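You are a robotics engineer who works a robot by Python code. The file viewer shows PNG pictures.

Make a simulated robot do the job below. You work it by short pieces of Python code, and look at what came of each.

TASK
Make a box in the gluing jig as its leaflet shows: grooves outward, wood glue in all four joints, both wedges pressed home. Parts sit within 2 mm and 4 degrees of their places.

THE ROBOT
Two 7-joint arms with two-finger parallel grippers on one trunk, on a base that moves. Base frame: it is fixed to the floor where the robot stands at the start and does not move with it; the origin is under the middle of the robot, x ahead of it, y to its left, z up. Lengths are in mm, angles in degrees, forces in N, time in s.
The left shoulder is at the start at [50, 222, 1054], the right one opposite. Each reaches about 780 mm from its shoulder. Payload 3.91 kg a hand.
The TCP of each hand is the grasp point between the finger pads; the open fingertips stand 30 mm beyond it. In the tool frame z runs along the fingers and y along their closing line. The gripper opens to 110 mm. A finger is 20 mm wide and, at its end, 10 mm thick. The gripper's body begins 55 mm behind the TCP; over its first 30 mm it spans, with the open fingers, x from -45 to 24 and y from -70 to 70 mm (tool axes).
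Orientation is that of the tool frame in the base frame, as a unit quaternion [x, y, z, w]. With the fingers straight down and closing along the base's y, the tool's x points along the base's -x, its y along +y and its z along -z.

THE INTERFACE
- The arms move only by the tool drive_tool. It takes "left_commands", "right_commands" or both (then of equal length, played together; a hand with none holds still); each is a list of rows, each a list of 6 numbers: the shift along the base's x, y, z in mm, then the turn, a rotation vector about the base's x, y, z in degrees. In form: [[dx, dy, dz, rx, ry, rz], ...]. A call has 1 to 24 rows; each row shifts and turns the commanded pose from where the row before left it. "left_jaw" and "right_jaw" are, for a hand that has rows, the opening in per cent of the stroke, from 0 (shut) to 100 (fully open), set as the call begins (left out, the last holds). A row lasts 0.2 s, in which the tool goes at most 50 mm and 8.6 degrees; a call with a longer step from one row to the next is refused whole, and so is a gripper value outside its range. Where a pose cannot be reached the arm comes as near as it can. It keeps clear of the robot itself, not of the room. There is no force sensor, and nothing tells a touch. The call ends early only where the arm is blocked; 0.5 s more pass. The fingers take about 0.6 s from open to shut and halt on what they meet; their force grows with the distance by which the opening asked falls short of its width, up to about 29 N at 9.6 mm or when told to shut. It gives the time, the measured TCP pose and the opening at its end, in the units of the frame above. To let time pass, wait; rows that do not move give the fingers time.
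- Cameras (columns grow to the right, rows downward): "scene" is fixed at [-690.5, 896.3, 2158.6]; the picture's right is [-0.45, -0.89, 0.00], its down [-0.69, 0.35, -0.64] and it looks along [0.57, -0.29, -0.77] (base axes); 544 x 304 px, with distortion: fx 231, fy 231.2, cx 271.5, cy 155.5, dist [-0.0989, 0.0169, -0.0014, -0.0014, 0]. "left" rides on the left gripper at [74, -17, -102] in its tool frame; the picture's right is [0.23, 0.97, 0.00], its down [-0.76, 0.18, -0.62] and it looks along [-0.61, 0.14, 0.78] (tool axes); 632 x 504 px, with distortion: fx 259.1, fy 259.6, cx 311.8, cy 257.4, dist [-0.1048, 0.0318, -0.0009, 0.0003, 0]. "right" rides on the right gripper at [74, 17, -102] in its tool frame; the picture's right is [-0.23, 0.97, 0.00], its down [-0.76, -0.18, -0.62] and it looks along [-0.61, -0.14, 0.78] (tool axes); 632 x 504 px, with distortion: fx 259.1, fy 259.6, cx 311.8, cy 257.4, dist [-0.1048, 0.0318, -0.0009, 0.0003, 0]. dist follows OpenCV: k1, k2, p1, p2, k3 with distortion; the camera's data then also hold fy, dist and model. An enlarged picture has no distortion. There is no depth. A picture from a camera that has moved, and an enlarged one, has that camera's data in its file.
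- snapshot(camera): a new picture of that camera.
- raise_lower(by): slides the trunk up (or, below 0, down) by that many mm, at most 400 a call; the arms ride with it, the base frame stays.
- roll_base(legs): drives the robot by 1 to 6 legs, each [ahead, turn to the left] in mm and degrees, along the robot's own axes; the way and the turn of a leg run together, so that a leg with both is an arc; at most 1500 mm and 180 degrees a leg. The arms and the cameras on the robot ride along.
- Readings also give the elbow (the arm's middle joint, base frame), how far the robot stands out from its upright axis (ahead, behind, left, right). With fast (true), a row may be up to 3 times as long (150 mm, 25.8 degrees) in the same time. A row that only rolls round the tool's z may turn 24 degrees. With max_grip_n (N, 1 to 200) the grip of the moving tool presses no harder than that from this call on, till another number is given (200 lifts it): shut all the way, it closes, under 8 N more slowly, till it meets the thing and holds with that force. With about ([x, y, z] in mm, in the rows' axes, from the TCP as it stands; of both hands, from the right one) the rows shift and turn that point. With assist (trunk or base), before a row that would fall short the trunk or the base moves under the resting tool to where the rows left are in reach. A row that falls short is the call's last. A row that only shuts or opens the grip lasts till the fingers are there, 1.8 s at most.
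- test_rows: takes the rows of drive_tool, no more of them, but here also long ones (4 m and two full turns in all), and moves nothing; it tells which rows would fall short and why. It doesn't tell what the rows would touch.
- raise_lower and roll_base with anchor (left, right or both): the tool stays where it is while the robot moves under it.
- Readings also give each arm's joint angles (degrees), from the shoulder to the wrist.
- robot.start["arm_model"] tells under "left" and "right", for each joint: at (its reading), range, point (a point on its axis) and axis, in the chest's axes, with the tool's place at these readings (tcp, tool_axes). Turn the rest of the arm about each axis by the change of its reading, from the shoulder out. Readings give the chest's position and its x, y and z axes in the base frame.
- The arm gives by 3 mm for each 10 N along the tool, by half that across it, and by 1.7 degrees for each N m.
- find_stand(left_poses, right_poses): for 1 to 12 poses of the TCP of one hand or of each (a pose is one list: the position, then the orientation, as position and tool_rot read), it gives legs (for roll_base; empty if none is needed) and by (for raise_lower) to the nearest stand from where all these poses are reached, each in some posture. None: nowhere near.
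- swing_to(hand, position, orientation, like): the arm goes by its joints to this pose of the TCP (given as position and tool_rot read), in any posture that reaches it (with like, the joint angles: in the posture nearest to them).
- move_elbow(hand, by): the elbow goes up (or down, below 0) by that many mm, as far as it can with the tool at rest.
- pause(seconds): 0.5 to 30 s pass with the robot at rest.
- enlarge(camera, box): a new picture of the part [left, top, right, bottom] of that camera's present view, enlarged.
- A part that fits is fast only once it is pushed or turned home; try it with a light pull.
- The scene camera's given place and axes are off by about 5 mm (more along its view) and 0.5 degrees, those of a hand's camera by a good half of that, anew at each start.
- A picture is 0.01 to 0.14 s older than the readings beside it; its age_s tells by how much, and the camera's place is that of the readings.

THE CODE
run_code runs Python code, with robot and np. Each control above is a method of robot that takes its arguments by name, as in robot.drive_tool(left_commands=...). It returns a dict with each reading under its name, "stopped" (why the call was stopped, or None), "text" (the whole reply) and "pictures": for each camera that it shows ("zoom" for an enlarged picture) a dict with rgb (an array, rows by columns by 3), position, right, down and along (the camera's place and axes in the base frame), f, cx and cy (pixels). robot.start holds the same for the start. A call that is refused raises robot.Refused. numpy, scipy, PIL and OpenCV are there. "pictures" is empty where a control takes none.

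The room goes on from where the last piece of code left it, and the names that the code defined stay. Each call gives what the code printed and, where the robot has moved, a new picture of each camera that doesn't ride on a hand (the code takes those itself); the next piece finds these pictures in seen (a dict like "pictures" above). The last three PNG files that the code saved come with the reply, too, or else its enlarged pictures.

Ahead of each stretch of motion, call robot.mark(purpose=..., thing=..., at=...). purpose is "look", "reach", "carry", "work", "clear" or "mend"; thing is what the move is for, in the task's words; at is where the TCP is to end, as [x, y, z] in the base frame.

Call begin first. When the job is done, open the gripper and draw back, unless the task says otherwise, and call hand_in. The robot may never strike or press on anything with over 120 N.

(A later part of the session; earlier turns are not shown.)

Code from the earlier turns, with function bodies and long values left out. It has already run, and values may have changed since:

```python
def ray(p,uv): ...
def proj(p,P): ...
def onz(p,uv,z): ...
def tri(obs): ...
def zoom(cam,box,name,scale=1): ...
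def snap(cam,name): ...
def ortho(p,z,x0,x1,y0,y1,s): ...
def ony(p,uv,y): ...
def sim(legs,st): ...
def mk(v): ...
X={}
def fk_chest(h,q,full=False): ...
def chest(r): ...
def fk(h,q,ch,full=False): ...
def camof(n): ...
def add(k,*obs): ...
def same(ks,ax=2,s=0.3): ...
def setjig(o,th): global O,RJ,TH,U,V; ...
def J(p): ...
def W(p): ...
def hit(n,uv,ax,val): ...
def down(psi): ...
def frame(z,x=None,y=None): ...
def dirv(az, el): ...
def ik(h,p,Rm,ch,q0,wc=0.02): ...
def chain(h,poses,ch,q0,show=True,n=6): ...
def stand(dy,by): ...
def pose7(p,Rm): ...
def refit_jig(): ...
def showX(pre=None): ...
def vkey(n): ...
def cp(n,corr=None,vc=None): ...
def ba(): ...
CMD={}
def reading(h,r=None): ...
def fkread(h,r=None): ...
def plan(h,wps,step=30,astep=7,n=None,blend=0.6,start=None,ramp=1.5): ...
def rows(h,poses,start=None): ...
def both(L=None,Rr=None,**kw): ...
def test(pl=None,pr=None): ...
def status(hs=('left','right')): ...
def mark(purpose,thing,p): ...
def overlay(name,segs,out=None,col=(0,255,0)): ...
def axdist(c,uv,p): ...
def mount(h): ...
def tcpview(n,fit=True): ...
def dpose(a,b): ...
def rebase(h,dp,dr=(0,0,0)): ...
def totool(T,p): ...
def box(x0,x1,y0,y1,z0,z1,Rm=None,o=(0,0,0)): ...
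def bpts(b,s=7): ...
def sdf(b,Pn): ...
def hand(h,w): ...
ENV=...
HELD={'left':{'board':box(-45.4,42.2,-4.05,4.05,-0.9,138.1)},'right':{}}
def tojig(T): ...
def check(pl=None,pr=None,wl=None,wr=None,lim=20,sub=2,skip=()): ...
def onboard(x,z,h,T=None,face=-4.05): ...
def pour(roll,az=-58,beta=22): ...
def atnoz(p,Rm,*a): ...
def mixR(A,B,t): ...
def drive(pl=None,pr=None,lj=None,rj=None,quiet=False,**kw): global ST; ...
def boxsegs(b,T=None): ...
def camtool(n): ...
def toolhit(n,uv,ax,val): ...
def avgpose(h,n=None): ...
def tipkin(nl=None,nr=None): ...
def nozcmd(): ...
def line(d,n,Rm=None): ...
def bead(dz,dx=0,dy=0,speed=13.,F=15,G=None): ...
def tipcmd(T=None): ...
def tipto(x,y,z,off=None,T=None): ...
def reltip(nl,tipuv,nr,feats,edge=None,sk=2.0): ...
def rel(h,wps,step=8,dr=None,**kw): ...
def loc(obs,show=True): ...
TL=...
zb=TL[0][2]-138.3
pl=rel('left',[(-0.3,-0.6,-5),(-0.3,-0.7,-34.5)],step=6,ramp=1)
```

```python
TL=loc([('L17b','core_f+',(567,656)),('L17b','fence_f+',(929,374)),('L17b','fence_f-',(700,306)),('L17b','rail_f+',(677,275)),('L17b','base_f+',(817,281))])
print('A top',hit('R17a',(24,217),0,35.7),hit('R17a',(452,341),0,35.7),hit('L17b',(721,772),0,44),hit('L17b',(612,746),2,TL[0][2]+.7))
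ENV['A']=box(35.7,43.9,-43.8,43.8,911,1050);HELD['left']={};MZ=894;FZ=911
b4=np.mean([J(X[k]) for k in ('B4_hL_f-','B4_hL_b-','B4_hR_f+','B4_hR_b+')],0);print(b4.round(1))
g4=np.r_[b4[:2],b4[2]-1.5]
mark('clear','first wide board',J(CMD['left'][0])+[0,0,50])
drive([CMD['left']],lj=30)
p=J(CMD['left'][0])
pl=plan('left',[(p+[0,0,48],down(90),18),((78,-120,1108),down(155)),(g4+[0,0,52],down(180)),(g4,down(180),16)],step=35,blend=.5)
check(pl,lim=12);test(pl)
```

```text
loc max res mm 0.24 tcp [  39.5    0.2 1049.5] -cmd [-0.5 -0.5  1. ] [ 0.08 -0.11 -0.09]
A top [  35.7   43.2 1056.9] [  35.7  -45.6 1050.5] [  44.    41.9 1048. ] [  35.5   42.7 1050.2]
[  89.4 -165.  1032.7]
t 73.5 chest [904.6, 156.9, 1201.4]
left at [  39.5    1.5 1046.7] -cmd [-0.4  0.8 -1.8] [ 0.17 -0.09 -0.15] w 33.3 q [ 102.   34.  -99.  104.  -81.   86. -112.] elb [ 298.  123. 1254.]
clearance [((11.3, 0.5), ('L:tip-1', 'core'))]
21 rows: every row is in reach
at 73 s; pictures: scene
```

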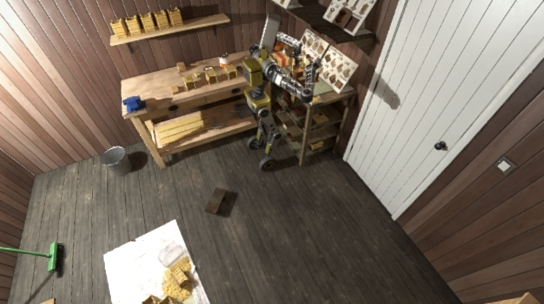

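```python
mark('reach','first narrow board',g4)
drive(pl,lj=30)
zoom('left',[200,40,420,290],'L18a',2)
drive([CMD['left']],lj=0)
zoom('left',[200,40,420,290],'L19a',2);snap('left','L19')
```

```text
t 78.1 chest [904.8, 157.2, 1205.7]
left at [  88.1 -163.3 1032.8] -cmd [-1.3  1.7  1.6] [-0.46 -0.12 -0.06] w 33.3 q [  98.   19. -104.   53.  -78.   85.  -57.] elb [ 227.   93. 1237.]
t 78.6 chest [904.8, 157.2, 1205.7]
left at [  88.  -163.3 1032.7] -cmd [-1.4  1.7  1.5] [-0.46 -0.12 -0.06] w 6.6 q [  98.   19. -104.   54.  -78.   85.  -57.] elb [ 227.   93. 1237.]
at 79 s; pictures: scene, L18a.png, L19a.png, L19.png
```

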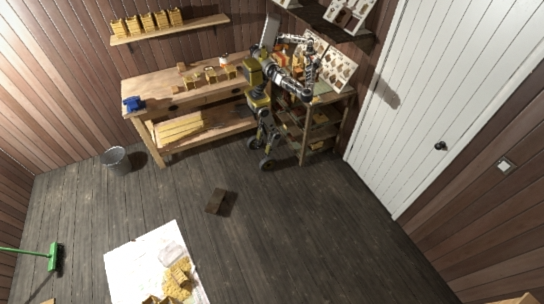

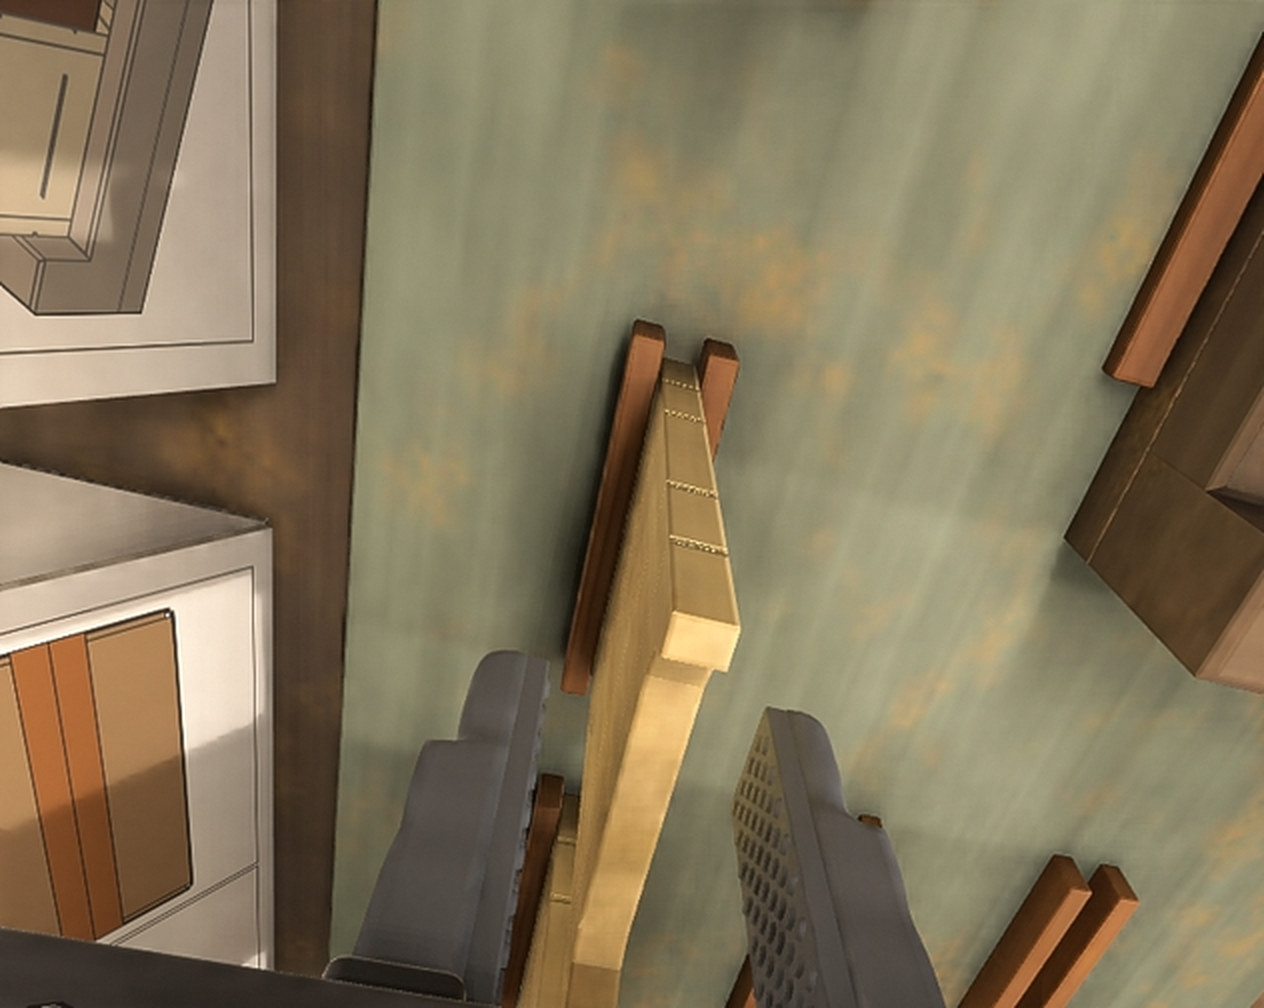

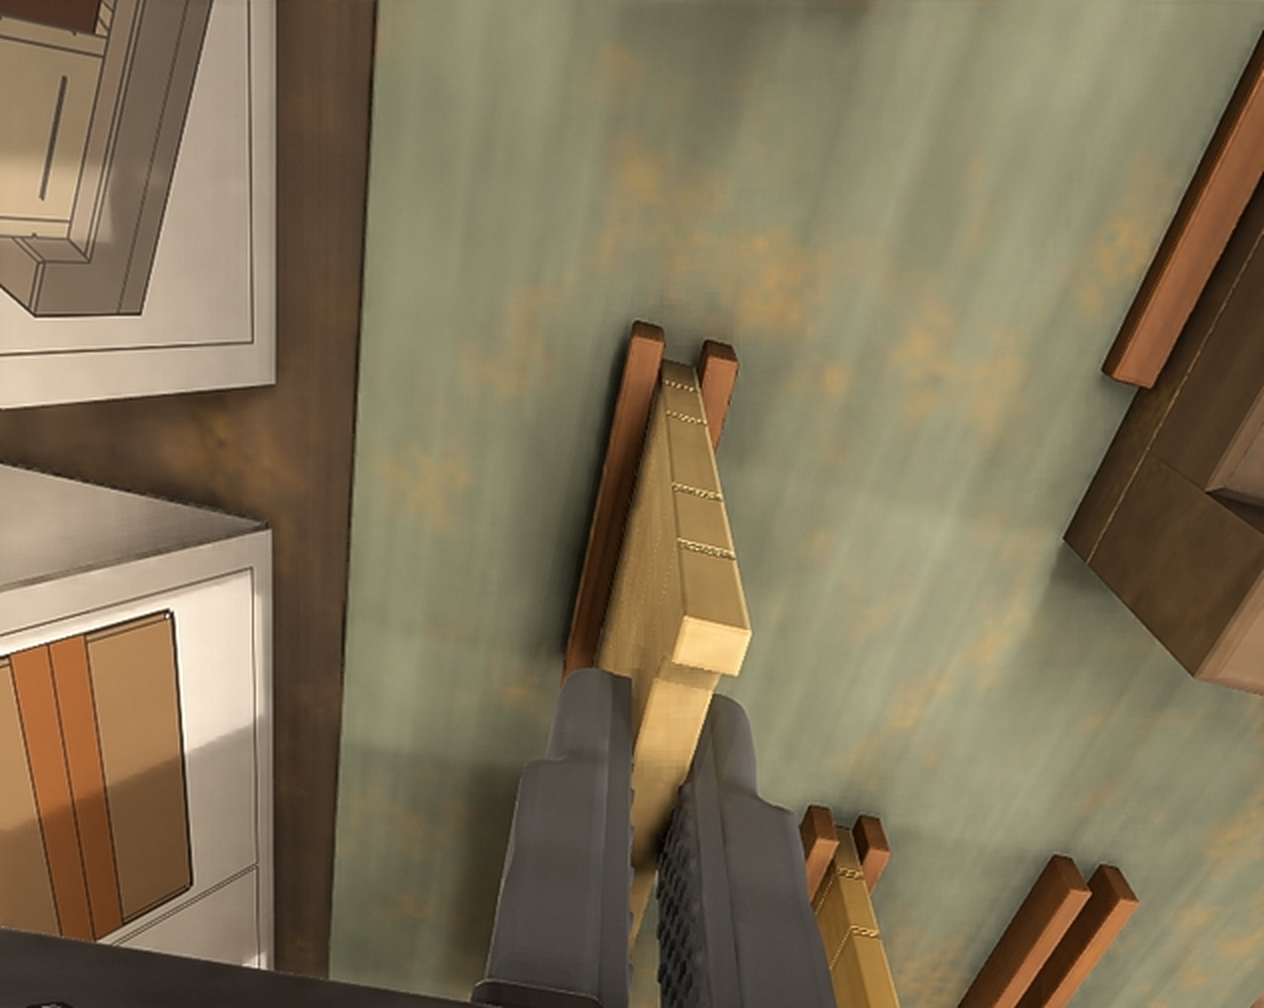

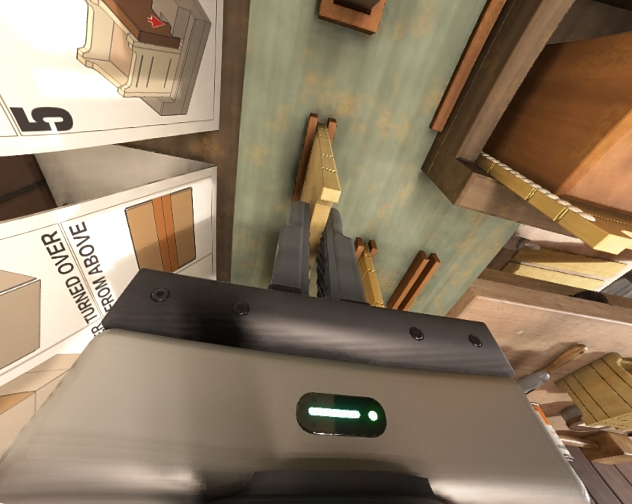

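```python
zt_=avgpose('left','L19a')[0][2]-b4[2];print('top z in tool',zt_.round(1))
print([toolhit('L19a',uv,2,zt_).round(1) for uv in [(751,632),(684,617)]],[toolhit('L19a',uv,2,zt_+139).round(1) for uv in [(695,366),(664,359)]])
xe=toolhit('L19a',(751,632),2,zt_)[0]
HELD['left']={'board':box(xe-71.5,xe,-4.05,4.05,zt_,zt_+139)};ENV.pop('B4');ENV['h4']=box(48,132,-177,-154,894,909)
xc=xe-35.75;p=J(CMD['left'][0])
nb=np.array([-xc-4.5,-45.5,951+139+zt_])
pl=plan('left',[(p+[0,0,28],down(180),14),((62,-125,1088),down(262)),((nb[0],-82,1092),down(352)),(nb,down(360),14)],step=30,astep=11,blend=.5)
print(np.linalg.norm(np.array(rows('left',pl))[:,3:],axis=1).max())
pl=plan('left',[(p+[0,0,28],down(180),14),((62,-125,1088),down(262)),((nb[0],-82,1092),down(352)),(nb,down(360),14)],step=30,astep=8.4,blend=.5)
check(pl,lim=20,skip=('h4',));test(pl)
```

```text
top z in tool -1.0
[array([35.1,  4.1, -1. ]), array([35.1, -3.8, -1. ])] [array([ 35.5,   3.4, 138. ]), array([ 35.3,  -3.7, 138. ])]
10.867054580436713
clearance [((2.5, 0.5), ('L:board', 'mat')), ((4.4, 26.5), ('L:board', 'A')), ((6.1, 27.0), ('L:board', 'core')), ((11.0, 27.0), ('L:board', 'railB')), ((12.8, 25.0), ('L:board', 'fence')), ((13.5, 0.5), ('L:board', 'shelf'))]
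27 rows: every row is in reach
at 79 s; pictures: scene
```

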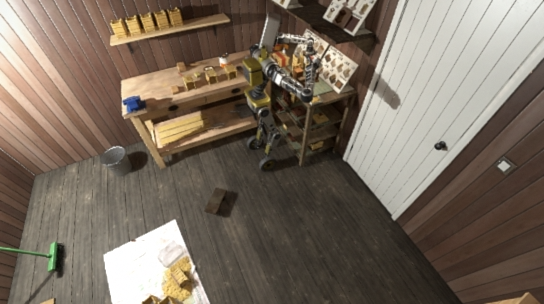

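```python
mark('carry','first narrow board',nb)
drive(pl)
zoom('left',[235,40,455,260],'L20a',2);zoom('right',[40,60,190,230],'R20a',2);snap('left','L20')
```

```text
t 84.9 chest [906.1, 156.2, 1203.0]
left at [  -3.2  -42.4 1089.9] -cmd [0.6 3.1 0.9] [ 0.11  0.35 -0.06] w 6.6 q [ 121.   19. -119.   87.  -59.   76.  147.] elb [ 225.  125. 1340.]
at 85 s; pictures: scene, L20a.png, R20a.png, L20.png
```

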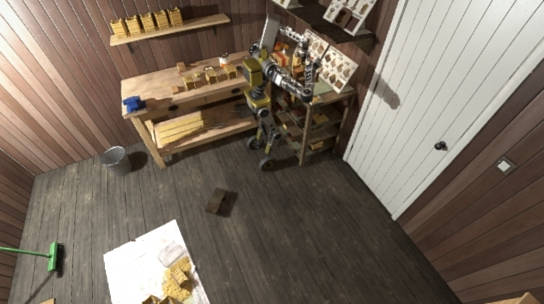

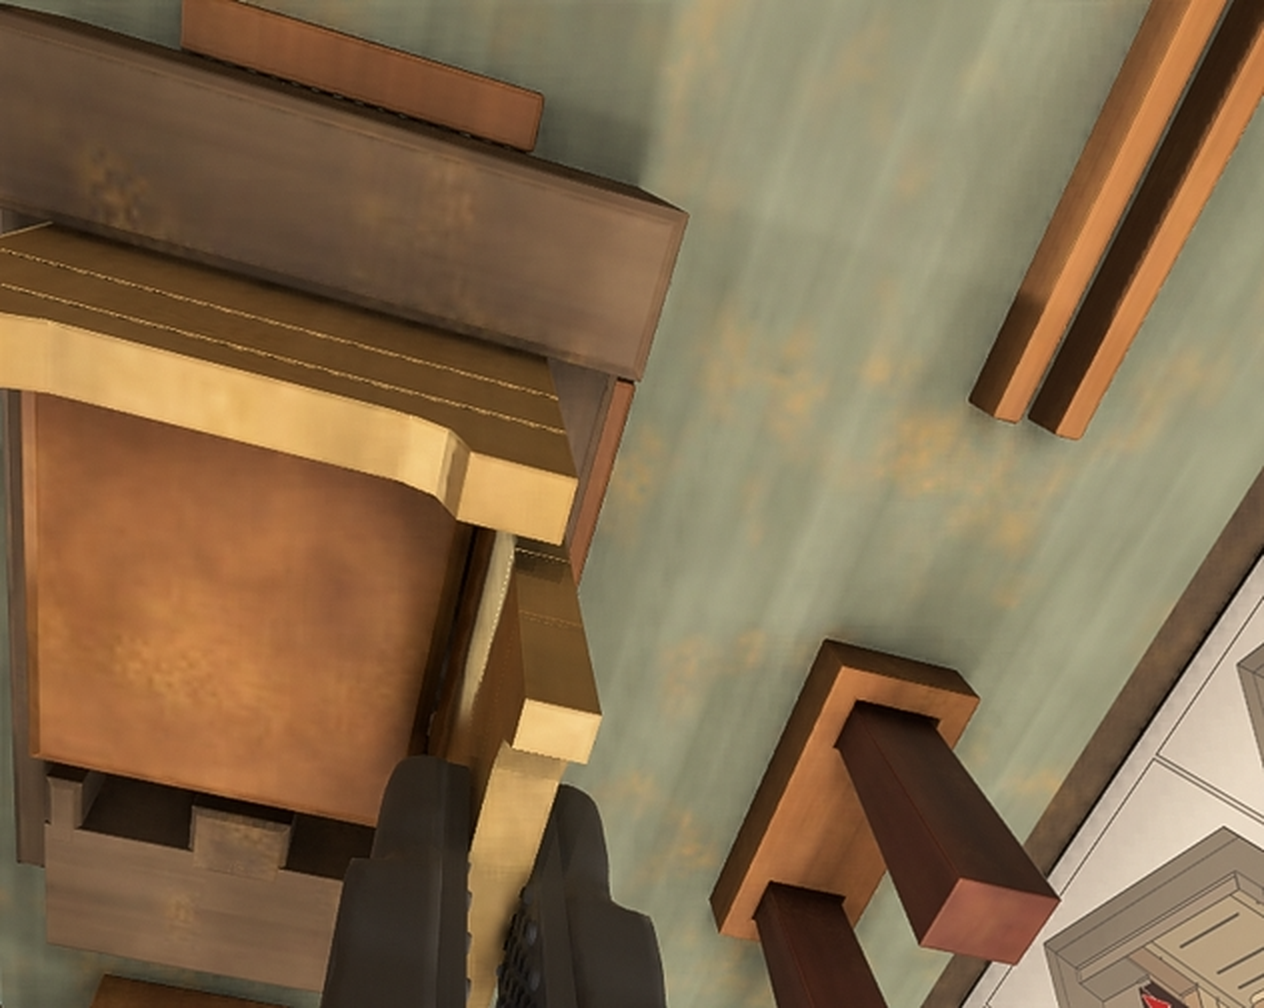

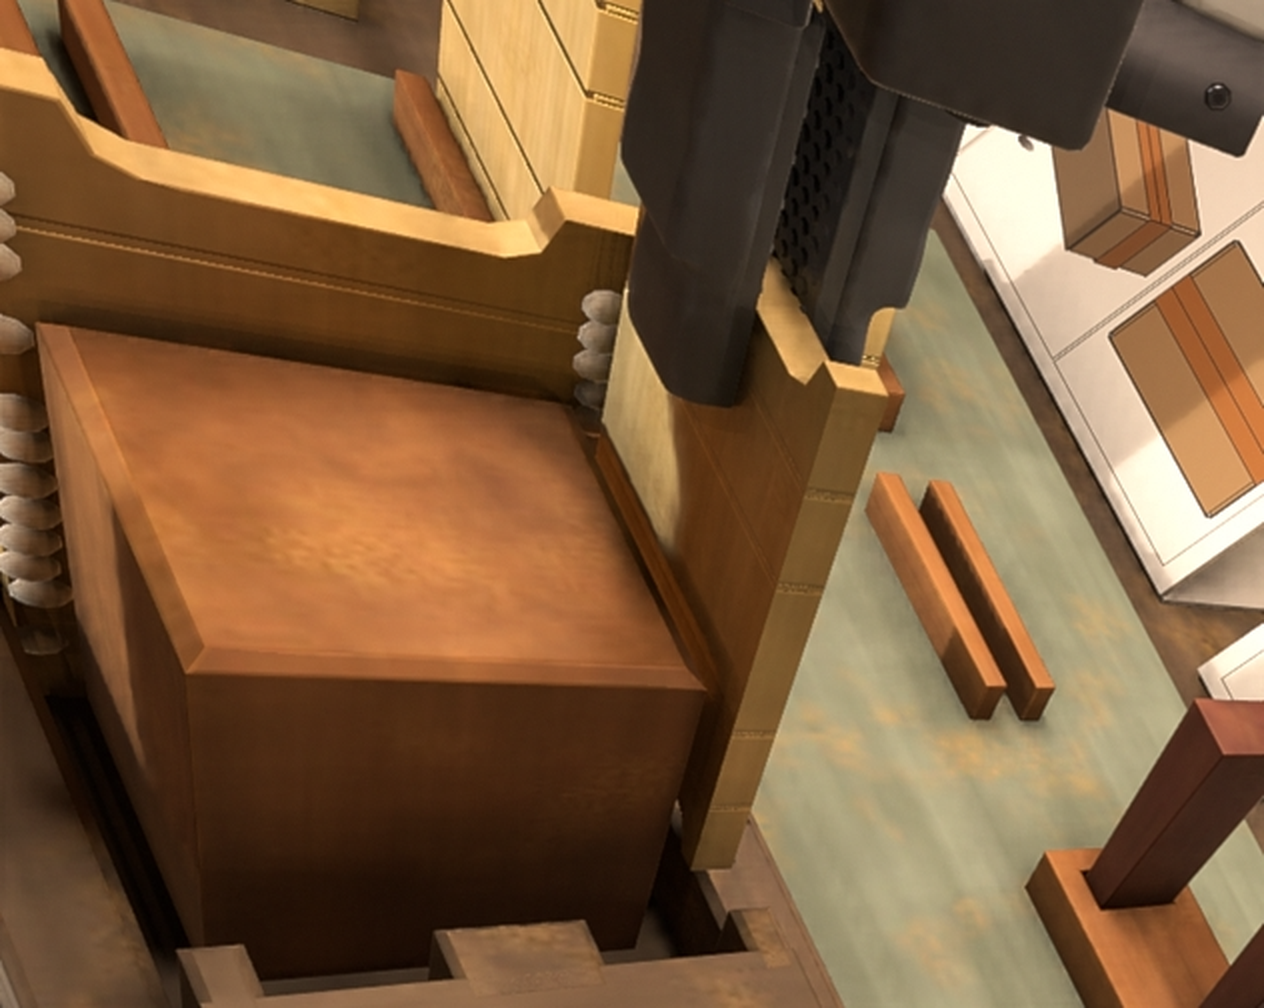

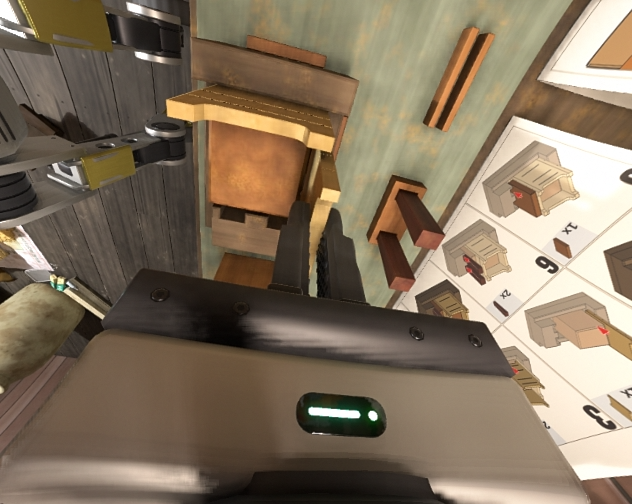

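```python
TL=loc([('L20a',(69.8,-61.4,968.9),(690,214)),('L20a','core_f-',(30,756)),('L20a','wb_f-',(45,945)),('L20a','w2top_f+',(960,879)),('L20a','w2top_b+',(1061,899)),('L20a','w2top_f-',(919,945)),('L20a','w2top_b-',(1017,964)),('L20a','wh_f+',(827,640)),('L20a','rail_f-',(17,862))])
zt2=TL[0][2]+1.0
print('top +u end',hit('L20a',(525,699),2,zt2),hit('L20a',(602,715),2,zt2))
print('A back top',hit('L20a',(578,477),2,1050),hit('L20a',(561,544),2,1050))
print('check core',hit('R20a',(190,673),2,1007.7),hit('R20a',(706,691),2,1007.7),hit('R20a',(36,322),2,1007.7))
u0=hit('L20a',(525,699),2,zt2)[0]-71.5
print('bottom -u end',hit('R20a',(692,869),0,u0),hit('R20a',(733,868),0,u0),'top',hit('R20a',(837,388),0,u0),hit('R20a',(885,394),0,u0))
```

```text
loc max res mm 1.11 tcp [  -3.7  -43.3 1089.7] -cmd [0.2 2.2 0.7] [-0.07  0.26 -0.02]
top +u end [  31.3  -39.4 1090.7] [  31.4  -47.4 1090.7]
A back top [  43.5  -44.2 1050. ] [  35.4  -44.4 1050. ]
check core [ -35.2   34.2 1007.7] [ -35.7  -36.5 1007.7] [  35.8   34.7 1007.7]
bottom -u end [-40.2 -40.9 951.2] [-40.2 -49.  950.7] top [ -40.2  -40.8 1091.3] [ -40.2  -48.1 1091.9]
at 85 s; pictures: none, as the robot has not moved
```

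```python
pl=rel('left',[(0.3,3.9,-3),(0.3,3.9,-8),(0.6,3.8,-37.5)],step=5,dr=[0,-0.25,0],ramp=1,blend=.3)
mark('carry','first narrow board',J(pl[-1][0]));drive(pl)
zoom('left',[235,40,455,260],'L21a',2);zoom('right',[40,60,190,230],'R21a',2)
```

```text
t 87.0 chest [905.9, 156.2, 1203.0]
left at [  -4.3  -39.4 1050.2] -cmd [-1.1  2.3 -1.3] [ 0.46 -0.09 -0.06] w 6.6 q [ 117.   18. -121.   89.  -62.   72.  149.] elb [ 223.  115. 1327.]
at 87 s; pictures: scene, L21a.png, R21a.png
```

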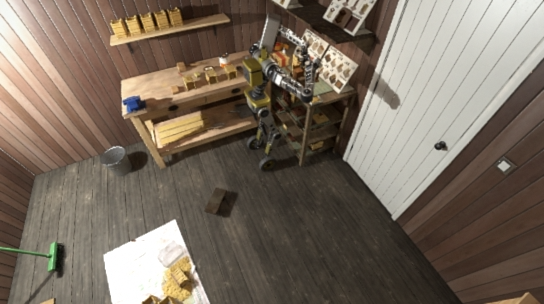

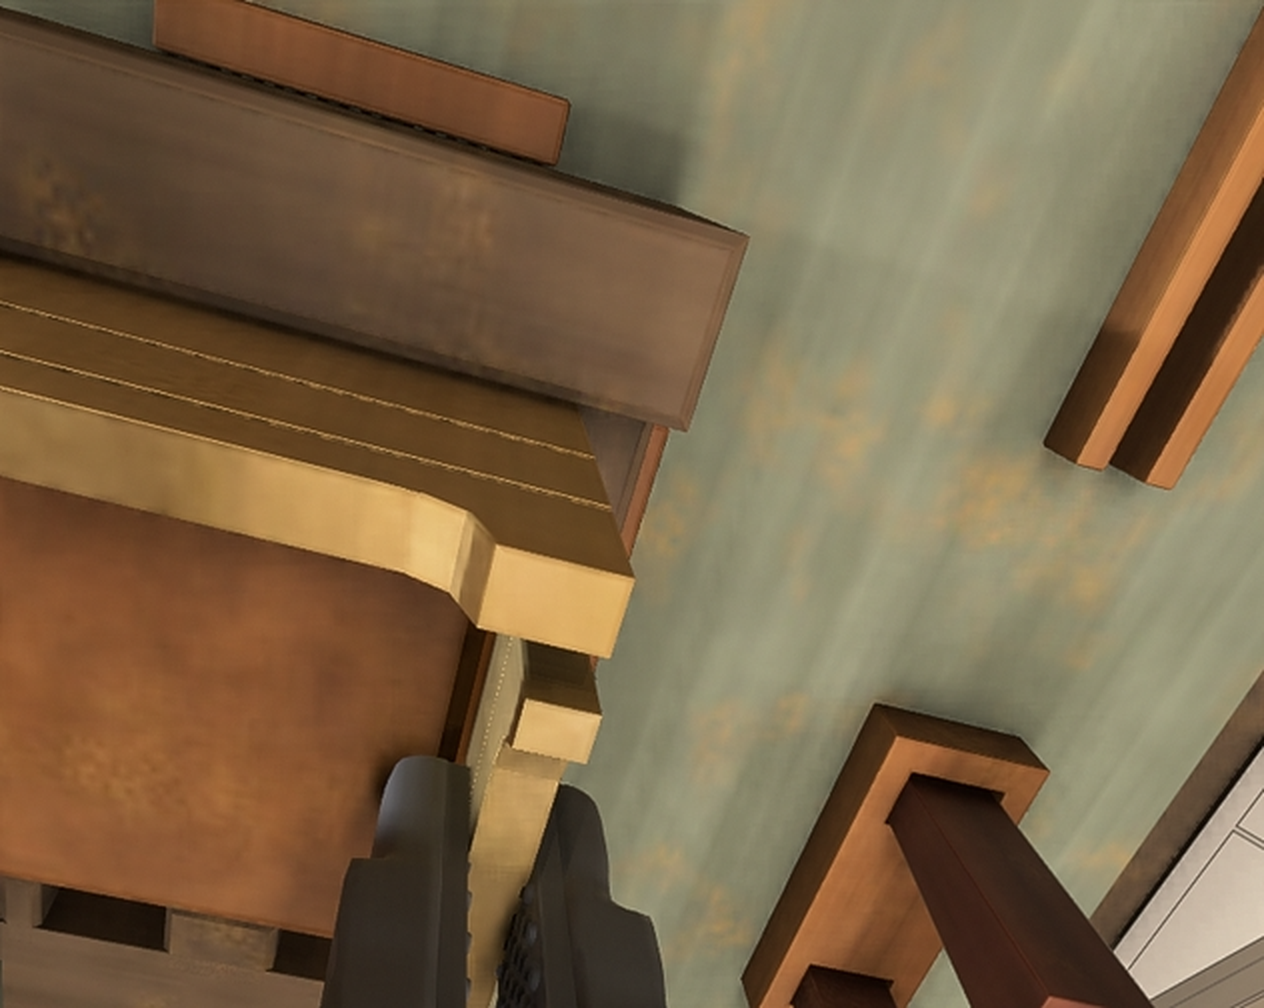

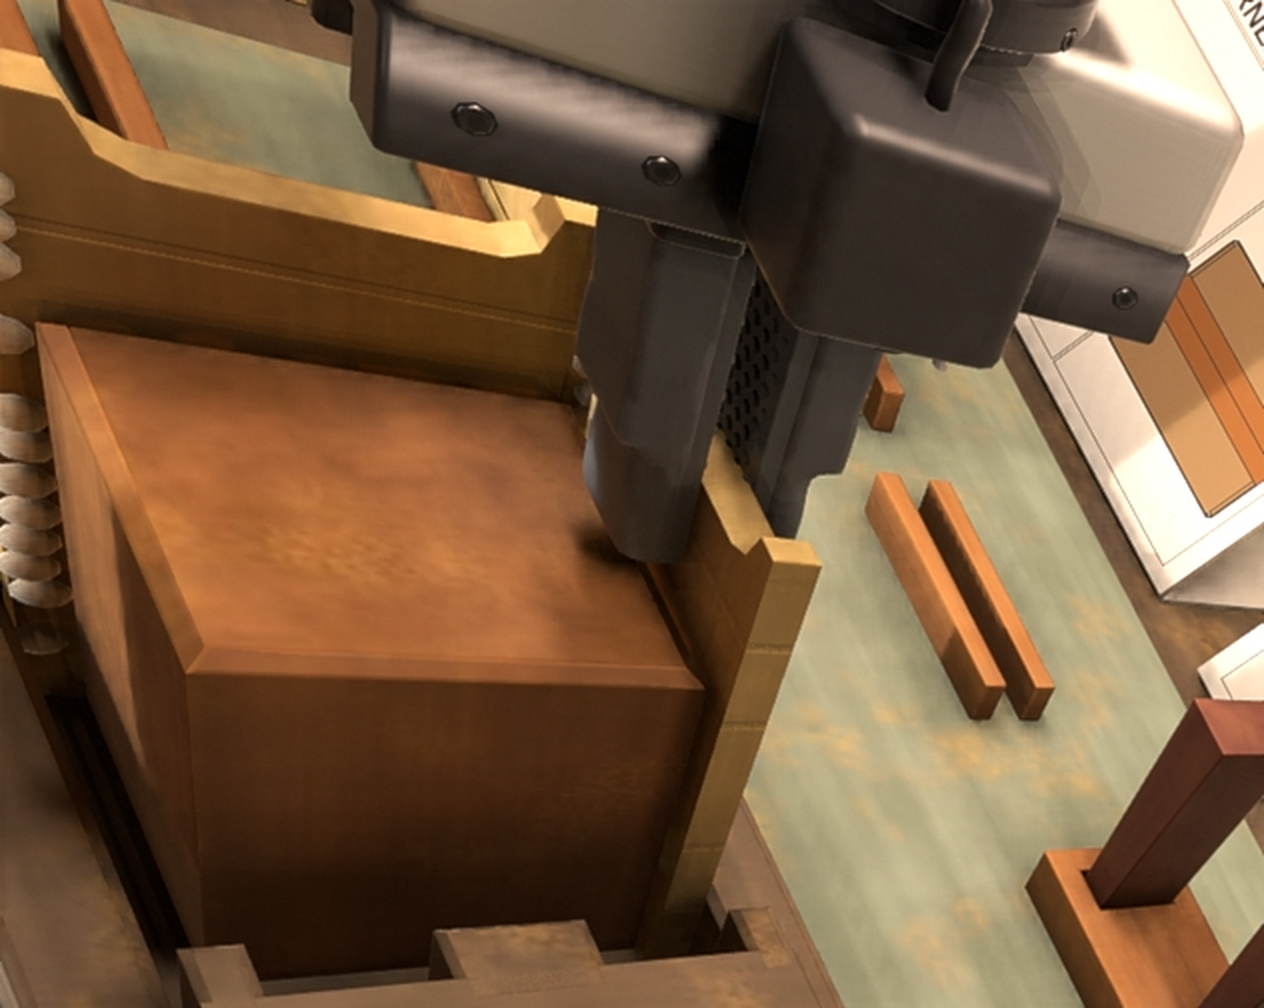

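```python
TL=loc([('L21a',(69.8,-61.4,968.9),(749,236)),('L21a',(44.2,-61.4,968.9),(687,431)),('L21a',(43.5,-44.2,1050),(634,578)),('L21a',(35.4,-44.4,1050),(611,658)),('L21a','wb_mid_b',(279,930)),('L21a','wb_mid_f',(166,907))])
zt2=TL[0][2]+1.0
print('top +u end',hit('L21a',(525,699),2,zt2),hit('L21a',(602,715),2,zt2))
print('right cam top',hit('R21a',(772,561),0,-40.3),hit('R21a',(820,565),0,-40.3))
```

```text
loc max res mm 0.32 tcp [  -5.2  -41.2 1048.8] -cmd [-1.9  0.5 -2.8] [ 0.38 -0.31 -0.03]
top +u end [  29.6  -37.3 1049.8] [  29.7  -45.3 1049.8]
right cam top [ -40.3  -38.9 1050.2] [ -40.3  -46.8 1050.4]
at 87 s; pictures: none, as the robot has not moved
```

```python
pl=rel('left',[(6.0,0.9,0.3)],step=2.5,ramp=1)
mark('work','first narrow board',J(pl[-1][0]));drive(pl)
zoom('left',[280,120,380,220],'L22a',2);zoom('right',[40,60,190,230],'R22a',2)
```

```text
t 88.1 chest [905.6, 156.2, 1203.1]
left at [   0.6  -39.  1051.7] -cmd [-2.2  1.8 -0.1] [ 0.34  0.26 -0.06] w 6.6 q [ 118.   19. -121.   90.  -62.   71.  148.] elb [ 226.  118. 1327.]
at 88 s; pictures: scene, L22a.png, R22a.png
```

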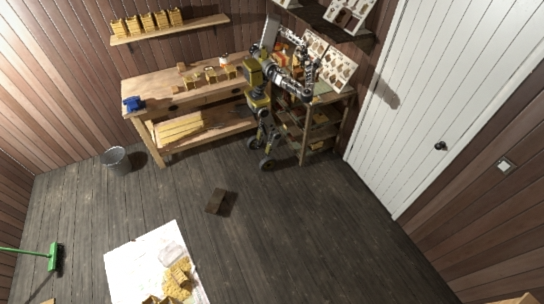

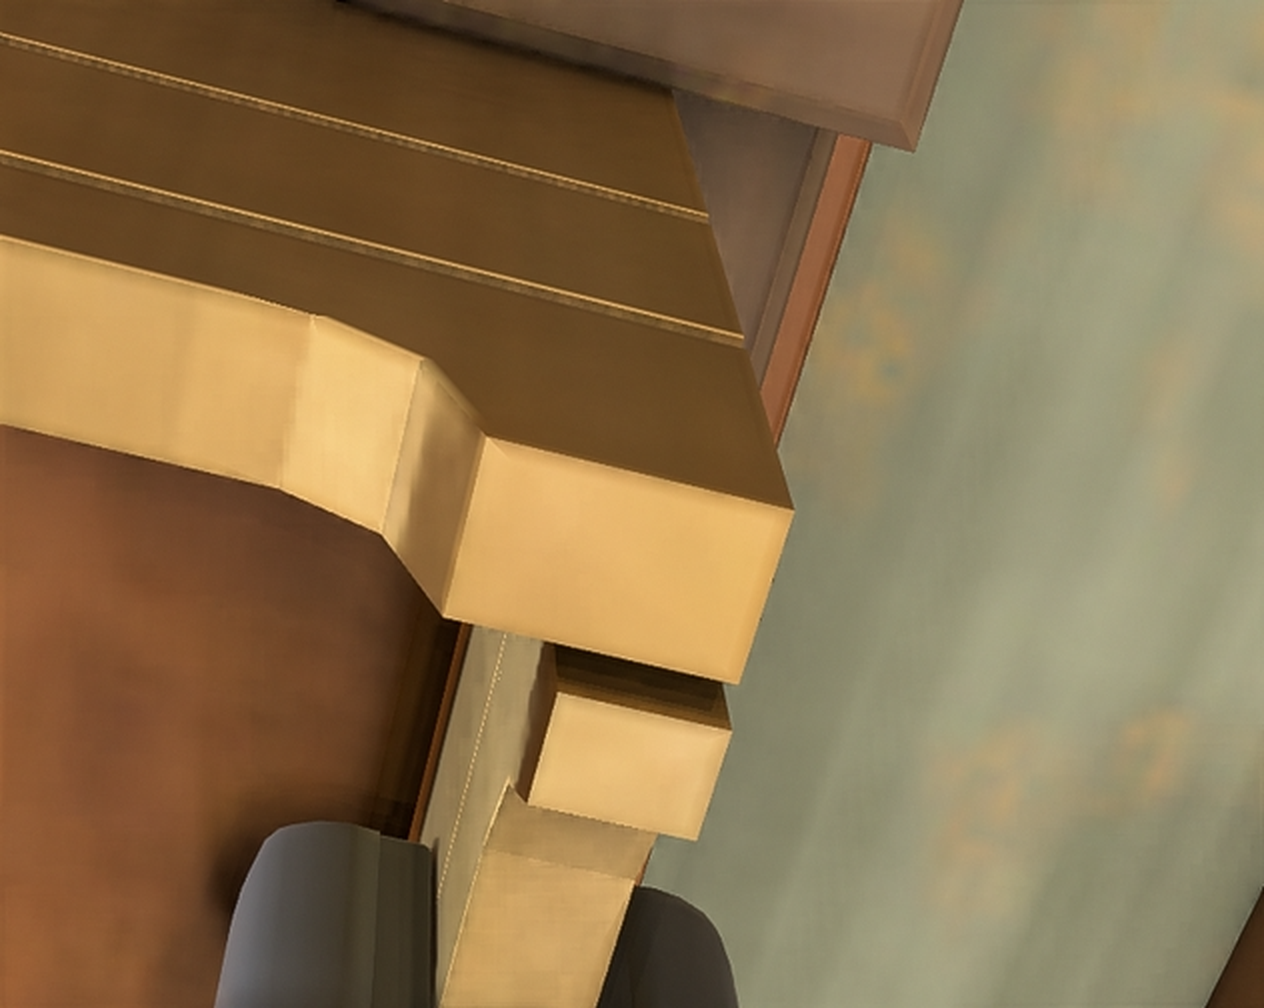

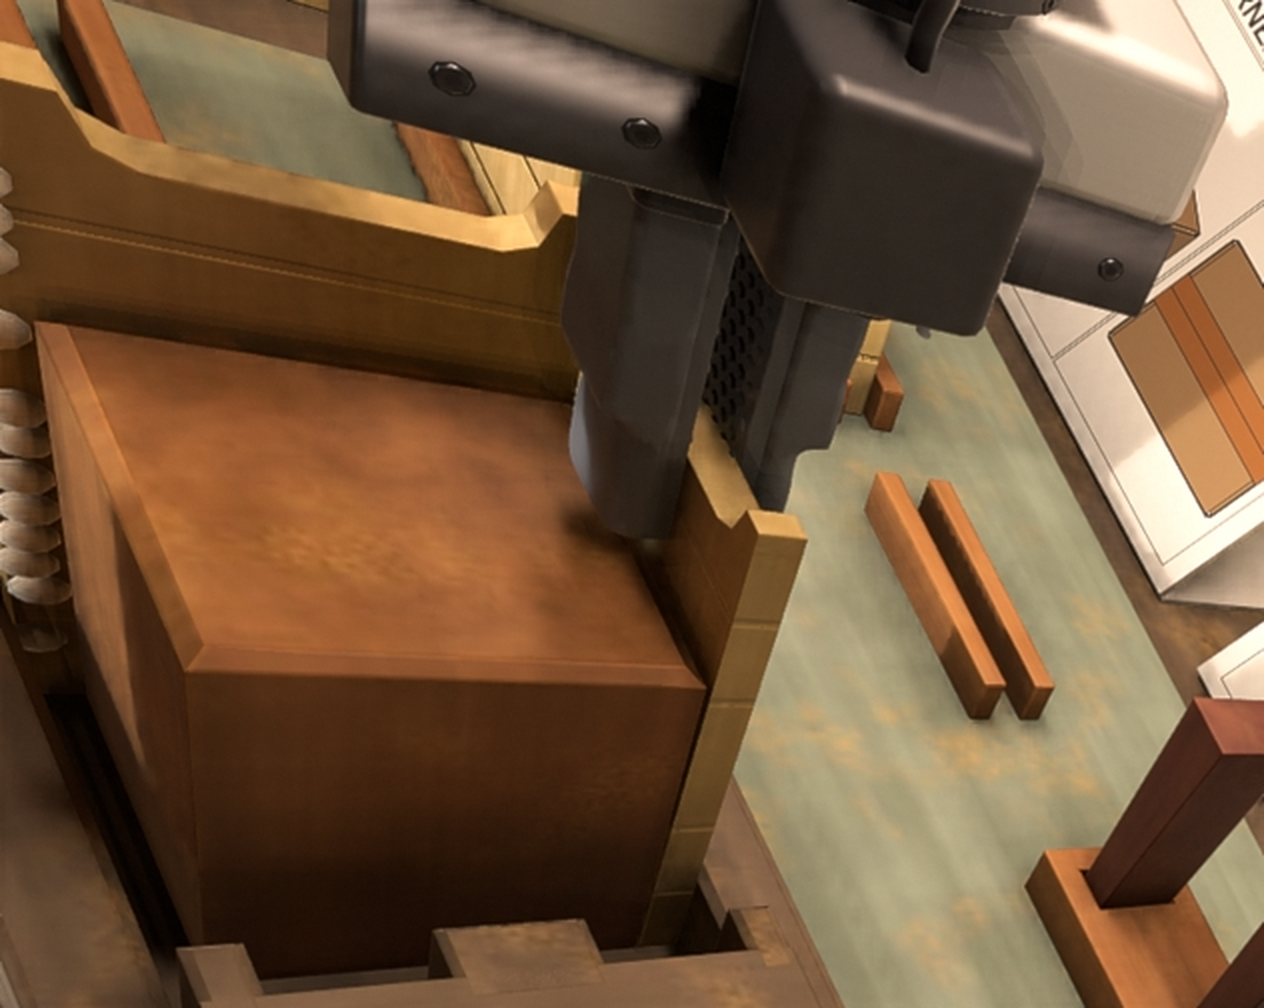

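```python
zoom('left',[160,25,380,270],'L22b',2)
zoom('right',[0,10,150,150],'R22b',2)
```

```text
at 88 s; pictures: L22b.png, R22b.png
```

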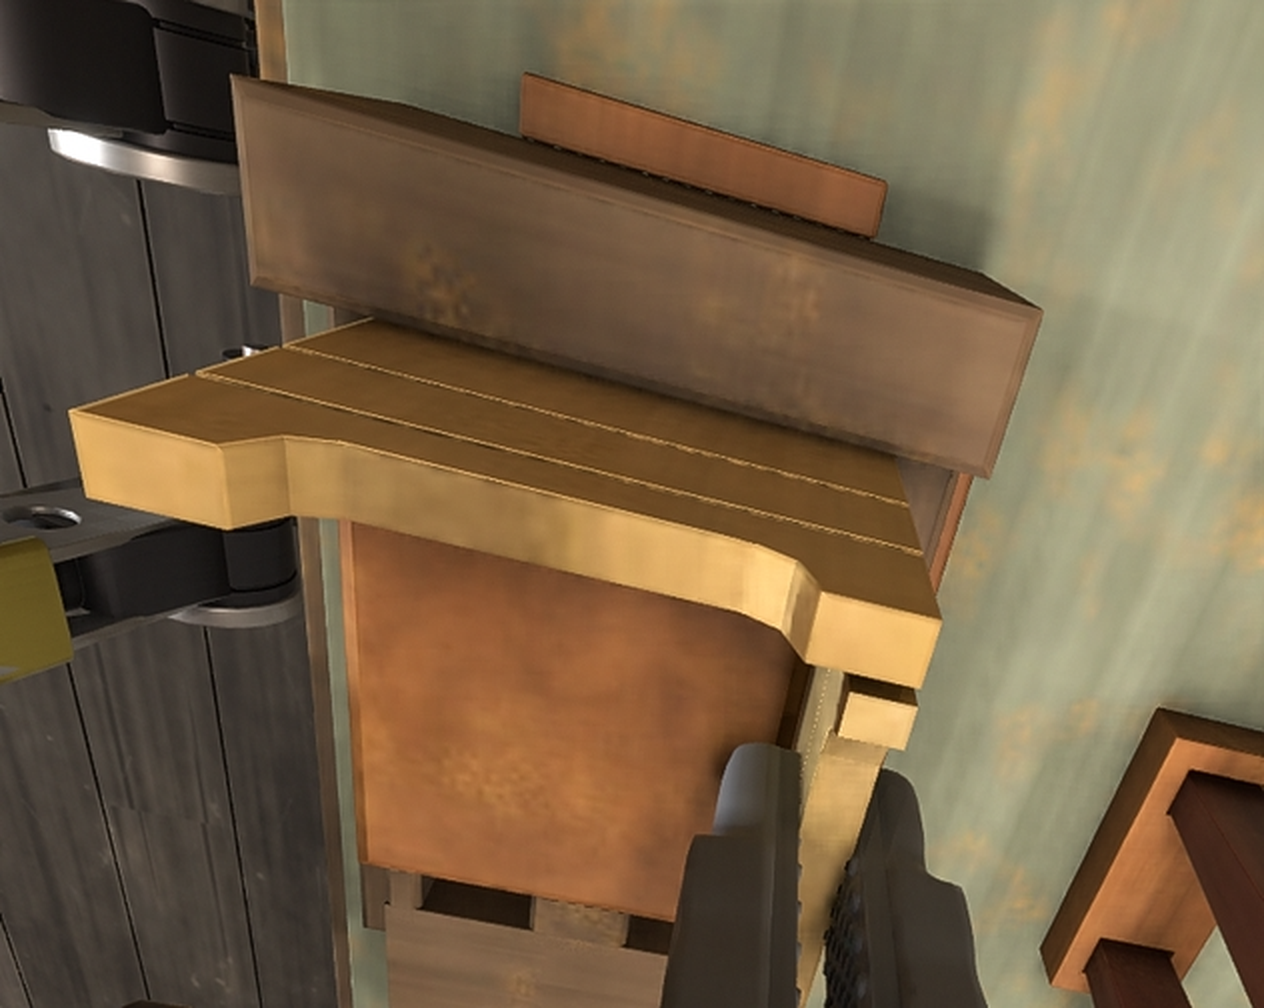

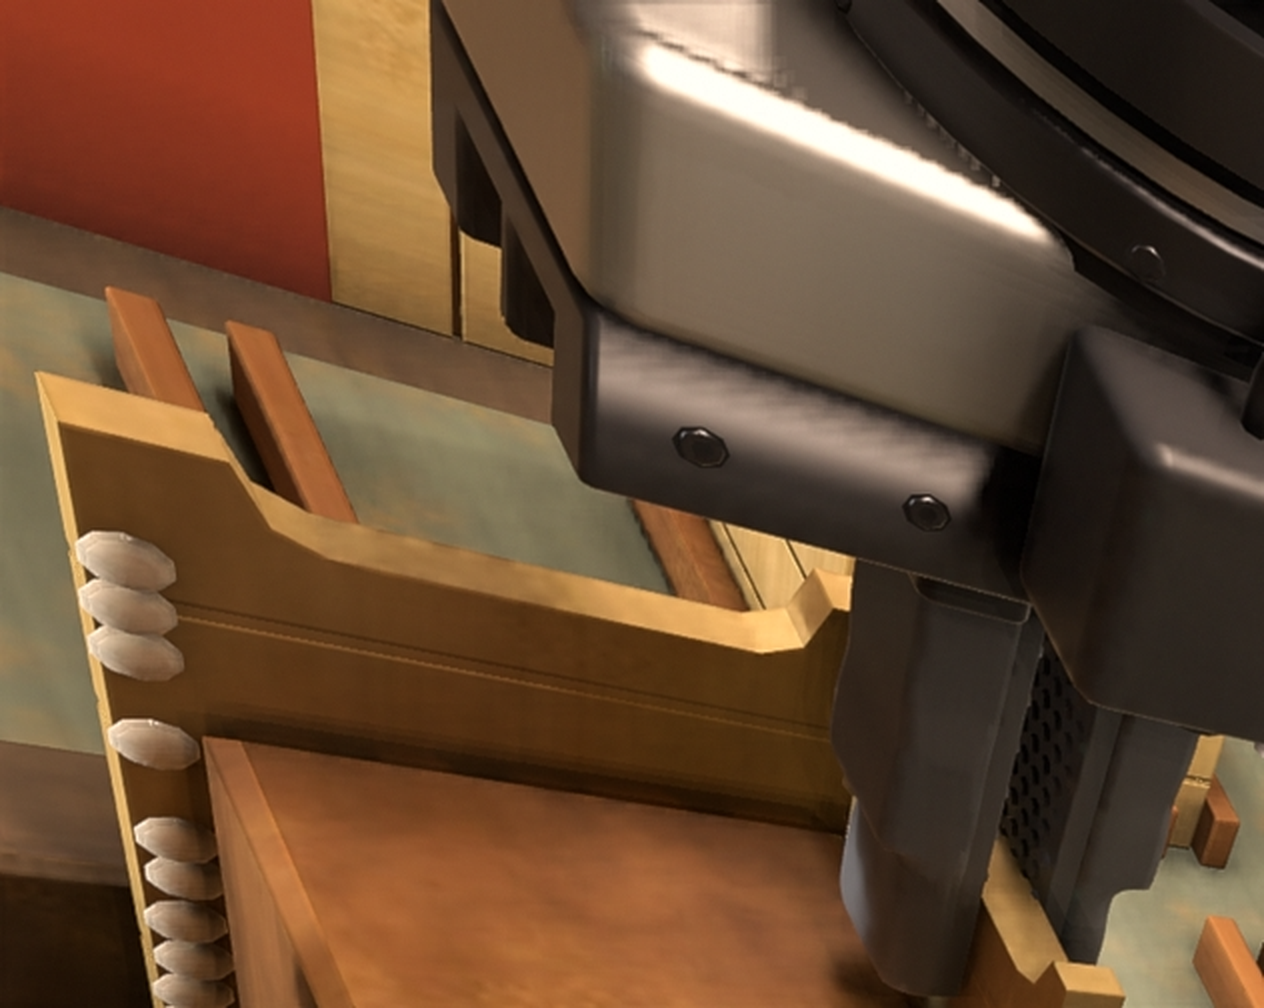

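```python
TL=loc([('L22b',(69.8,-61.4,968.9),(1044,309)),('L22b',(44.2,-61.4,968.9),(989,479)),('L22b','fence_f+',(230,74)),('L22b','fence_f-',(252,286)),('L22b','core_f-',(359,861)),('L22b','wb_mid_f',(535,897)),('L22b','wb_mid_b',(629,915)),('L22b','rail_f-',(364,928))])
def t2(*obs):
    x,e=tri([(cp(n),uv) for n,uv in obs]);return J(x).round(1),e
print('A front outer',t2(('L22b',(68,411)),('R22b',(35,372))),'inner',t2(('L22b',(86,498)),('R22b',(60,424))))
print('A horn back',t2(('L22b',(806,663)),('R22b',(834,607))),t2(('L22b',(820,593)),('R22b',(815,569))))
for uv in [(68,411),(86,498),(941,619),(922,689),(849,692),(917,706)]:print(hit('L22b',uv,2,1050))
print('Nb near top',hit('R22a',(757,534),2,1050),hit('R22a',(808,539),2,1050),hit('R22a',(757,534),0,-36),hit('R22a',(808,539),0,-36))
print('grooves',[hit('R22a',uv,1,-36.6) for uv in [(731,624),(710,703),(673,829),(655,895),(638,945)]])
print('before',[hit('R21a',uv,1,-36.6) for uv in [(747,646),(726,724),(682,848)]])
```

```text
loc max res mm 1.31 tcp [  -0.3  -40.7 1049.6] -cmd [-3.1  0.1 -2.2] [ 0.65  0.09 -0.05]
A front outer (array([  44.7,   42.5, 1050.9]), [0.1, 0.1]) inner (array([  36.7,   42.3, 1050.9]), [0.1, 0.1])
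A horn back (array([  36.8,  -31.7, 1051.1]), [0.5, 0.5]) (array([  44.4,  -31.5, 1051. ]), [0.6, 0.6])
[  44.3   43.  1050. ]
[  36.4   43.  1050. ]
[  44.6  -44.3 1050. ]
[  36.6  -44.7 1050. ]
[  34.3  -36.8 1050. ]
[  34.5  -44.7 1050. ]
Nb near top [ -34.3  -38.8 1050. ] [ -34.2  -47.2 1050. ] [ -36.   -37.9 1051.7] [ -36.   -46.1 1051.8]
grooves [array([ -38.1,  -36.6, 1030. ]), array([ -38.5,  -36.6, 1007. ]), array([-37.8, -36.6, 963.1]), array([-38. , -36.6, 937.3]), array([-36.8, -36.6, 913.8])]
before [array([ -44.5,  -36.6, 1031.9]), array([ -45.1,  -36.6, 1009.4]), array([-42.6, -36.6, 963.1])]
at 88 s; pictures: none, as the robot has not moved
```

```python
ENV['Nb']=box(-36,36,-44,-35.7,911,1050);HELD['left']={}
mark('clear','first narrow board',J(CMD['left'][0])+[0,0,50])
drive([CMD['left']],lj=30)
zoom('left',[280,120,380,220],'L23a',2)
b3=np.mean([J(X[k]) for k in ('B3_f-','B3_b-','B3_f+','B3_b+')],0);print(b3.round(1))
g3=np.r_[b3[:2],b3[2]-1.5]+[1.0,-1.5,-0.8]
p=J(CMD['left'][0])
pl=plan('left',[(p+[0,0,48],down(360),20),((90,-105,1106),down(272)),(g3+[-8,4,56],down(184)),(g3,down(180),18)],step=35,astep=8.4,blend=.5)
check(pl,lim=14);test(pl)
```

```text
t 88.8 chest [905.8, 156.2, 1203.1]
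left at [   2.5  -40.2 1051.6] -cmd [-0.3  0.6 -0.2] [ 0.24 -0.09  0.05] w 32.9 q [ 118.   19. -121.   90.  -62.   71.  149.] elb [ 226.  118. 1326.]
[ 209.4 -165.2 1032.9]
clearance [((11.0, 26.5), ('L:tip-1', 'B3')), ((11.1, 29.0), ('L:fin+1', 'B3')), ((11.1, 29.0), ('L:tip+1', 'B3')), ((11.3, 1.5), ('L:tip-1', 'Nb')), ((11.4, 1.0), ('L:fin-1', 'Nb')), ((12.8, 27.5), ('L:fin-1', 'B3')), ((13.2, 0.5), ('L:fin+1', 'Nb')), ((13.2, 0.5), ('L:tip+1', 'Nb'))]
29 rows: every row is in reach
at 89 s; pictures: scene, L23a.png
```

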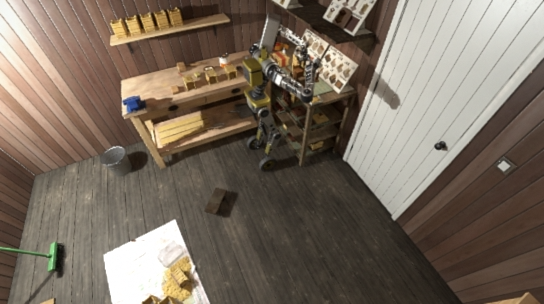

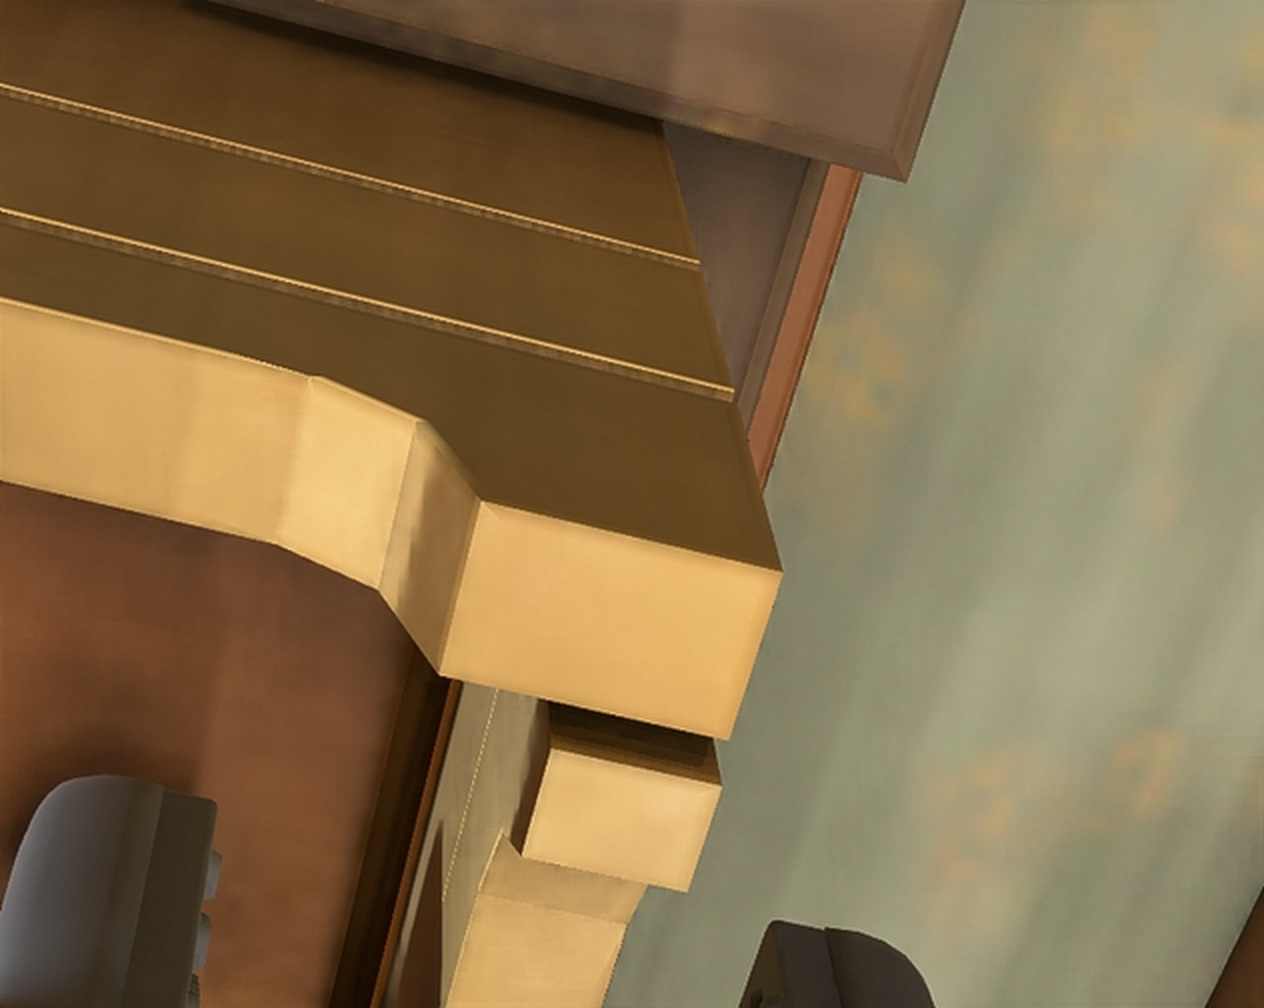

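```python
mark('reach','second narrow board',g3)
drive(pl,lj=30)
snap('left','L24');zoom('right',[70,60,160,150],'R24a',2)
```

```text
t 95.5 chest [906.1, 156.0, 1203.6]
left at [ 208.8 -164.  1030.4] -cmd [-1.6  2.7 -0.2] [ 0.    0.   -0.18] w 32.9 q [  98.   31. -106.   52.  -78.   86.  -71.] elb [ 285.  118. 1237.]
at 95 s; pictures: scene, L24.png, R24a.png
```

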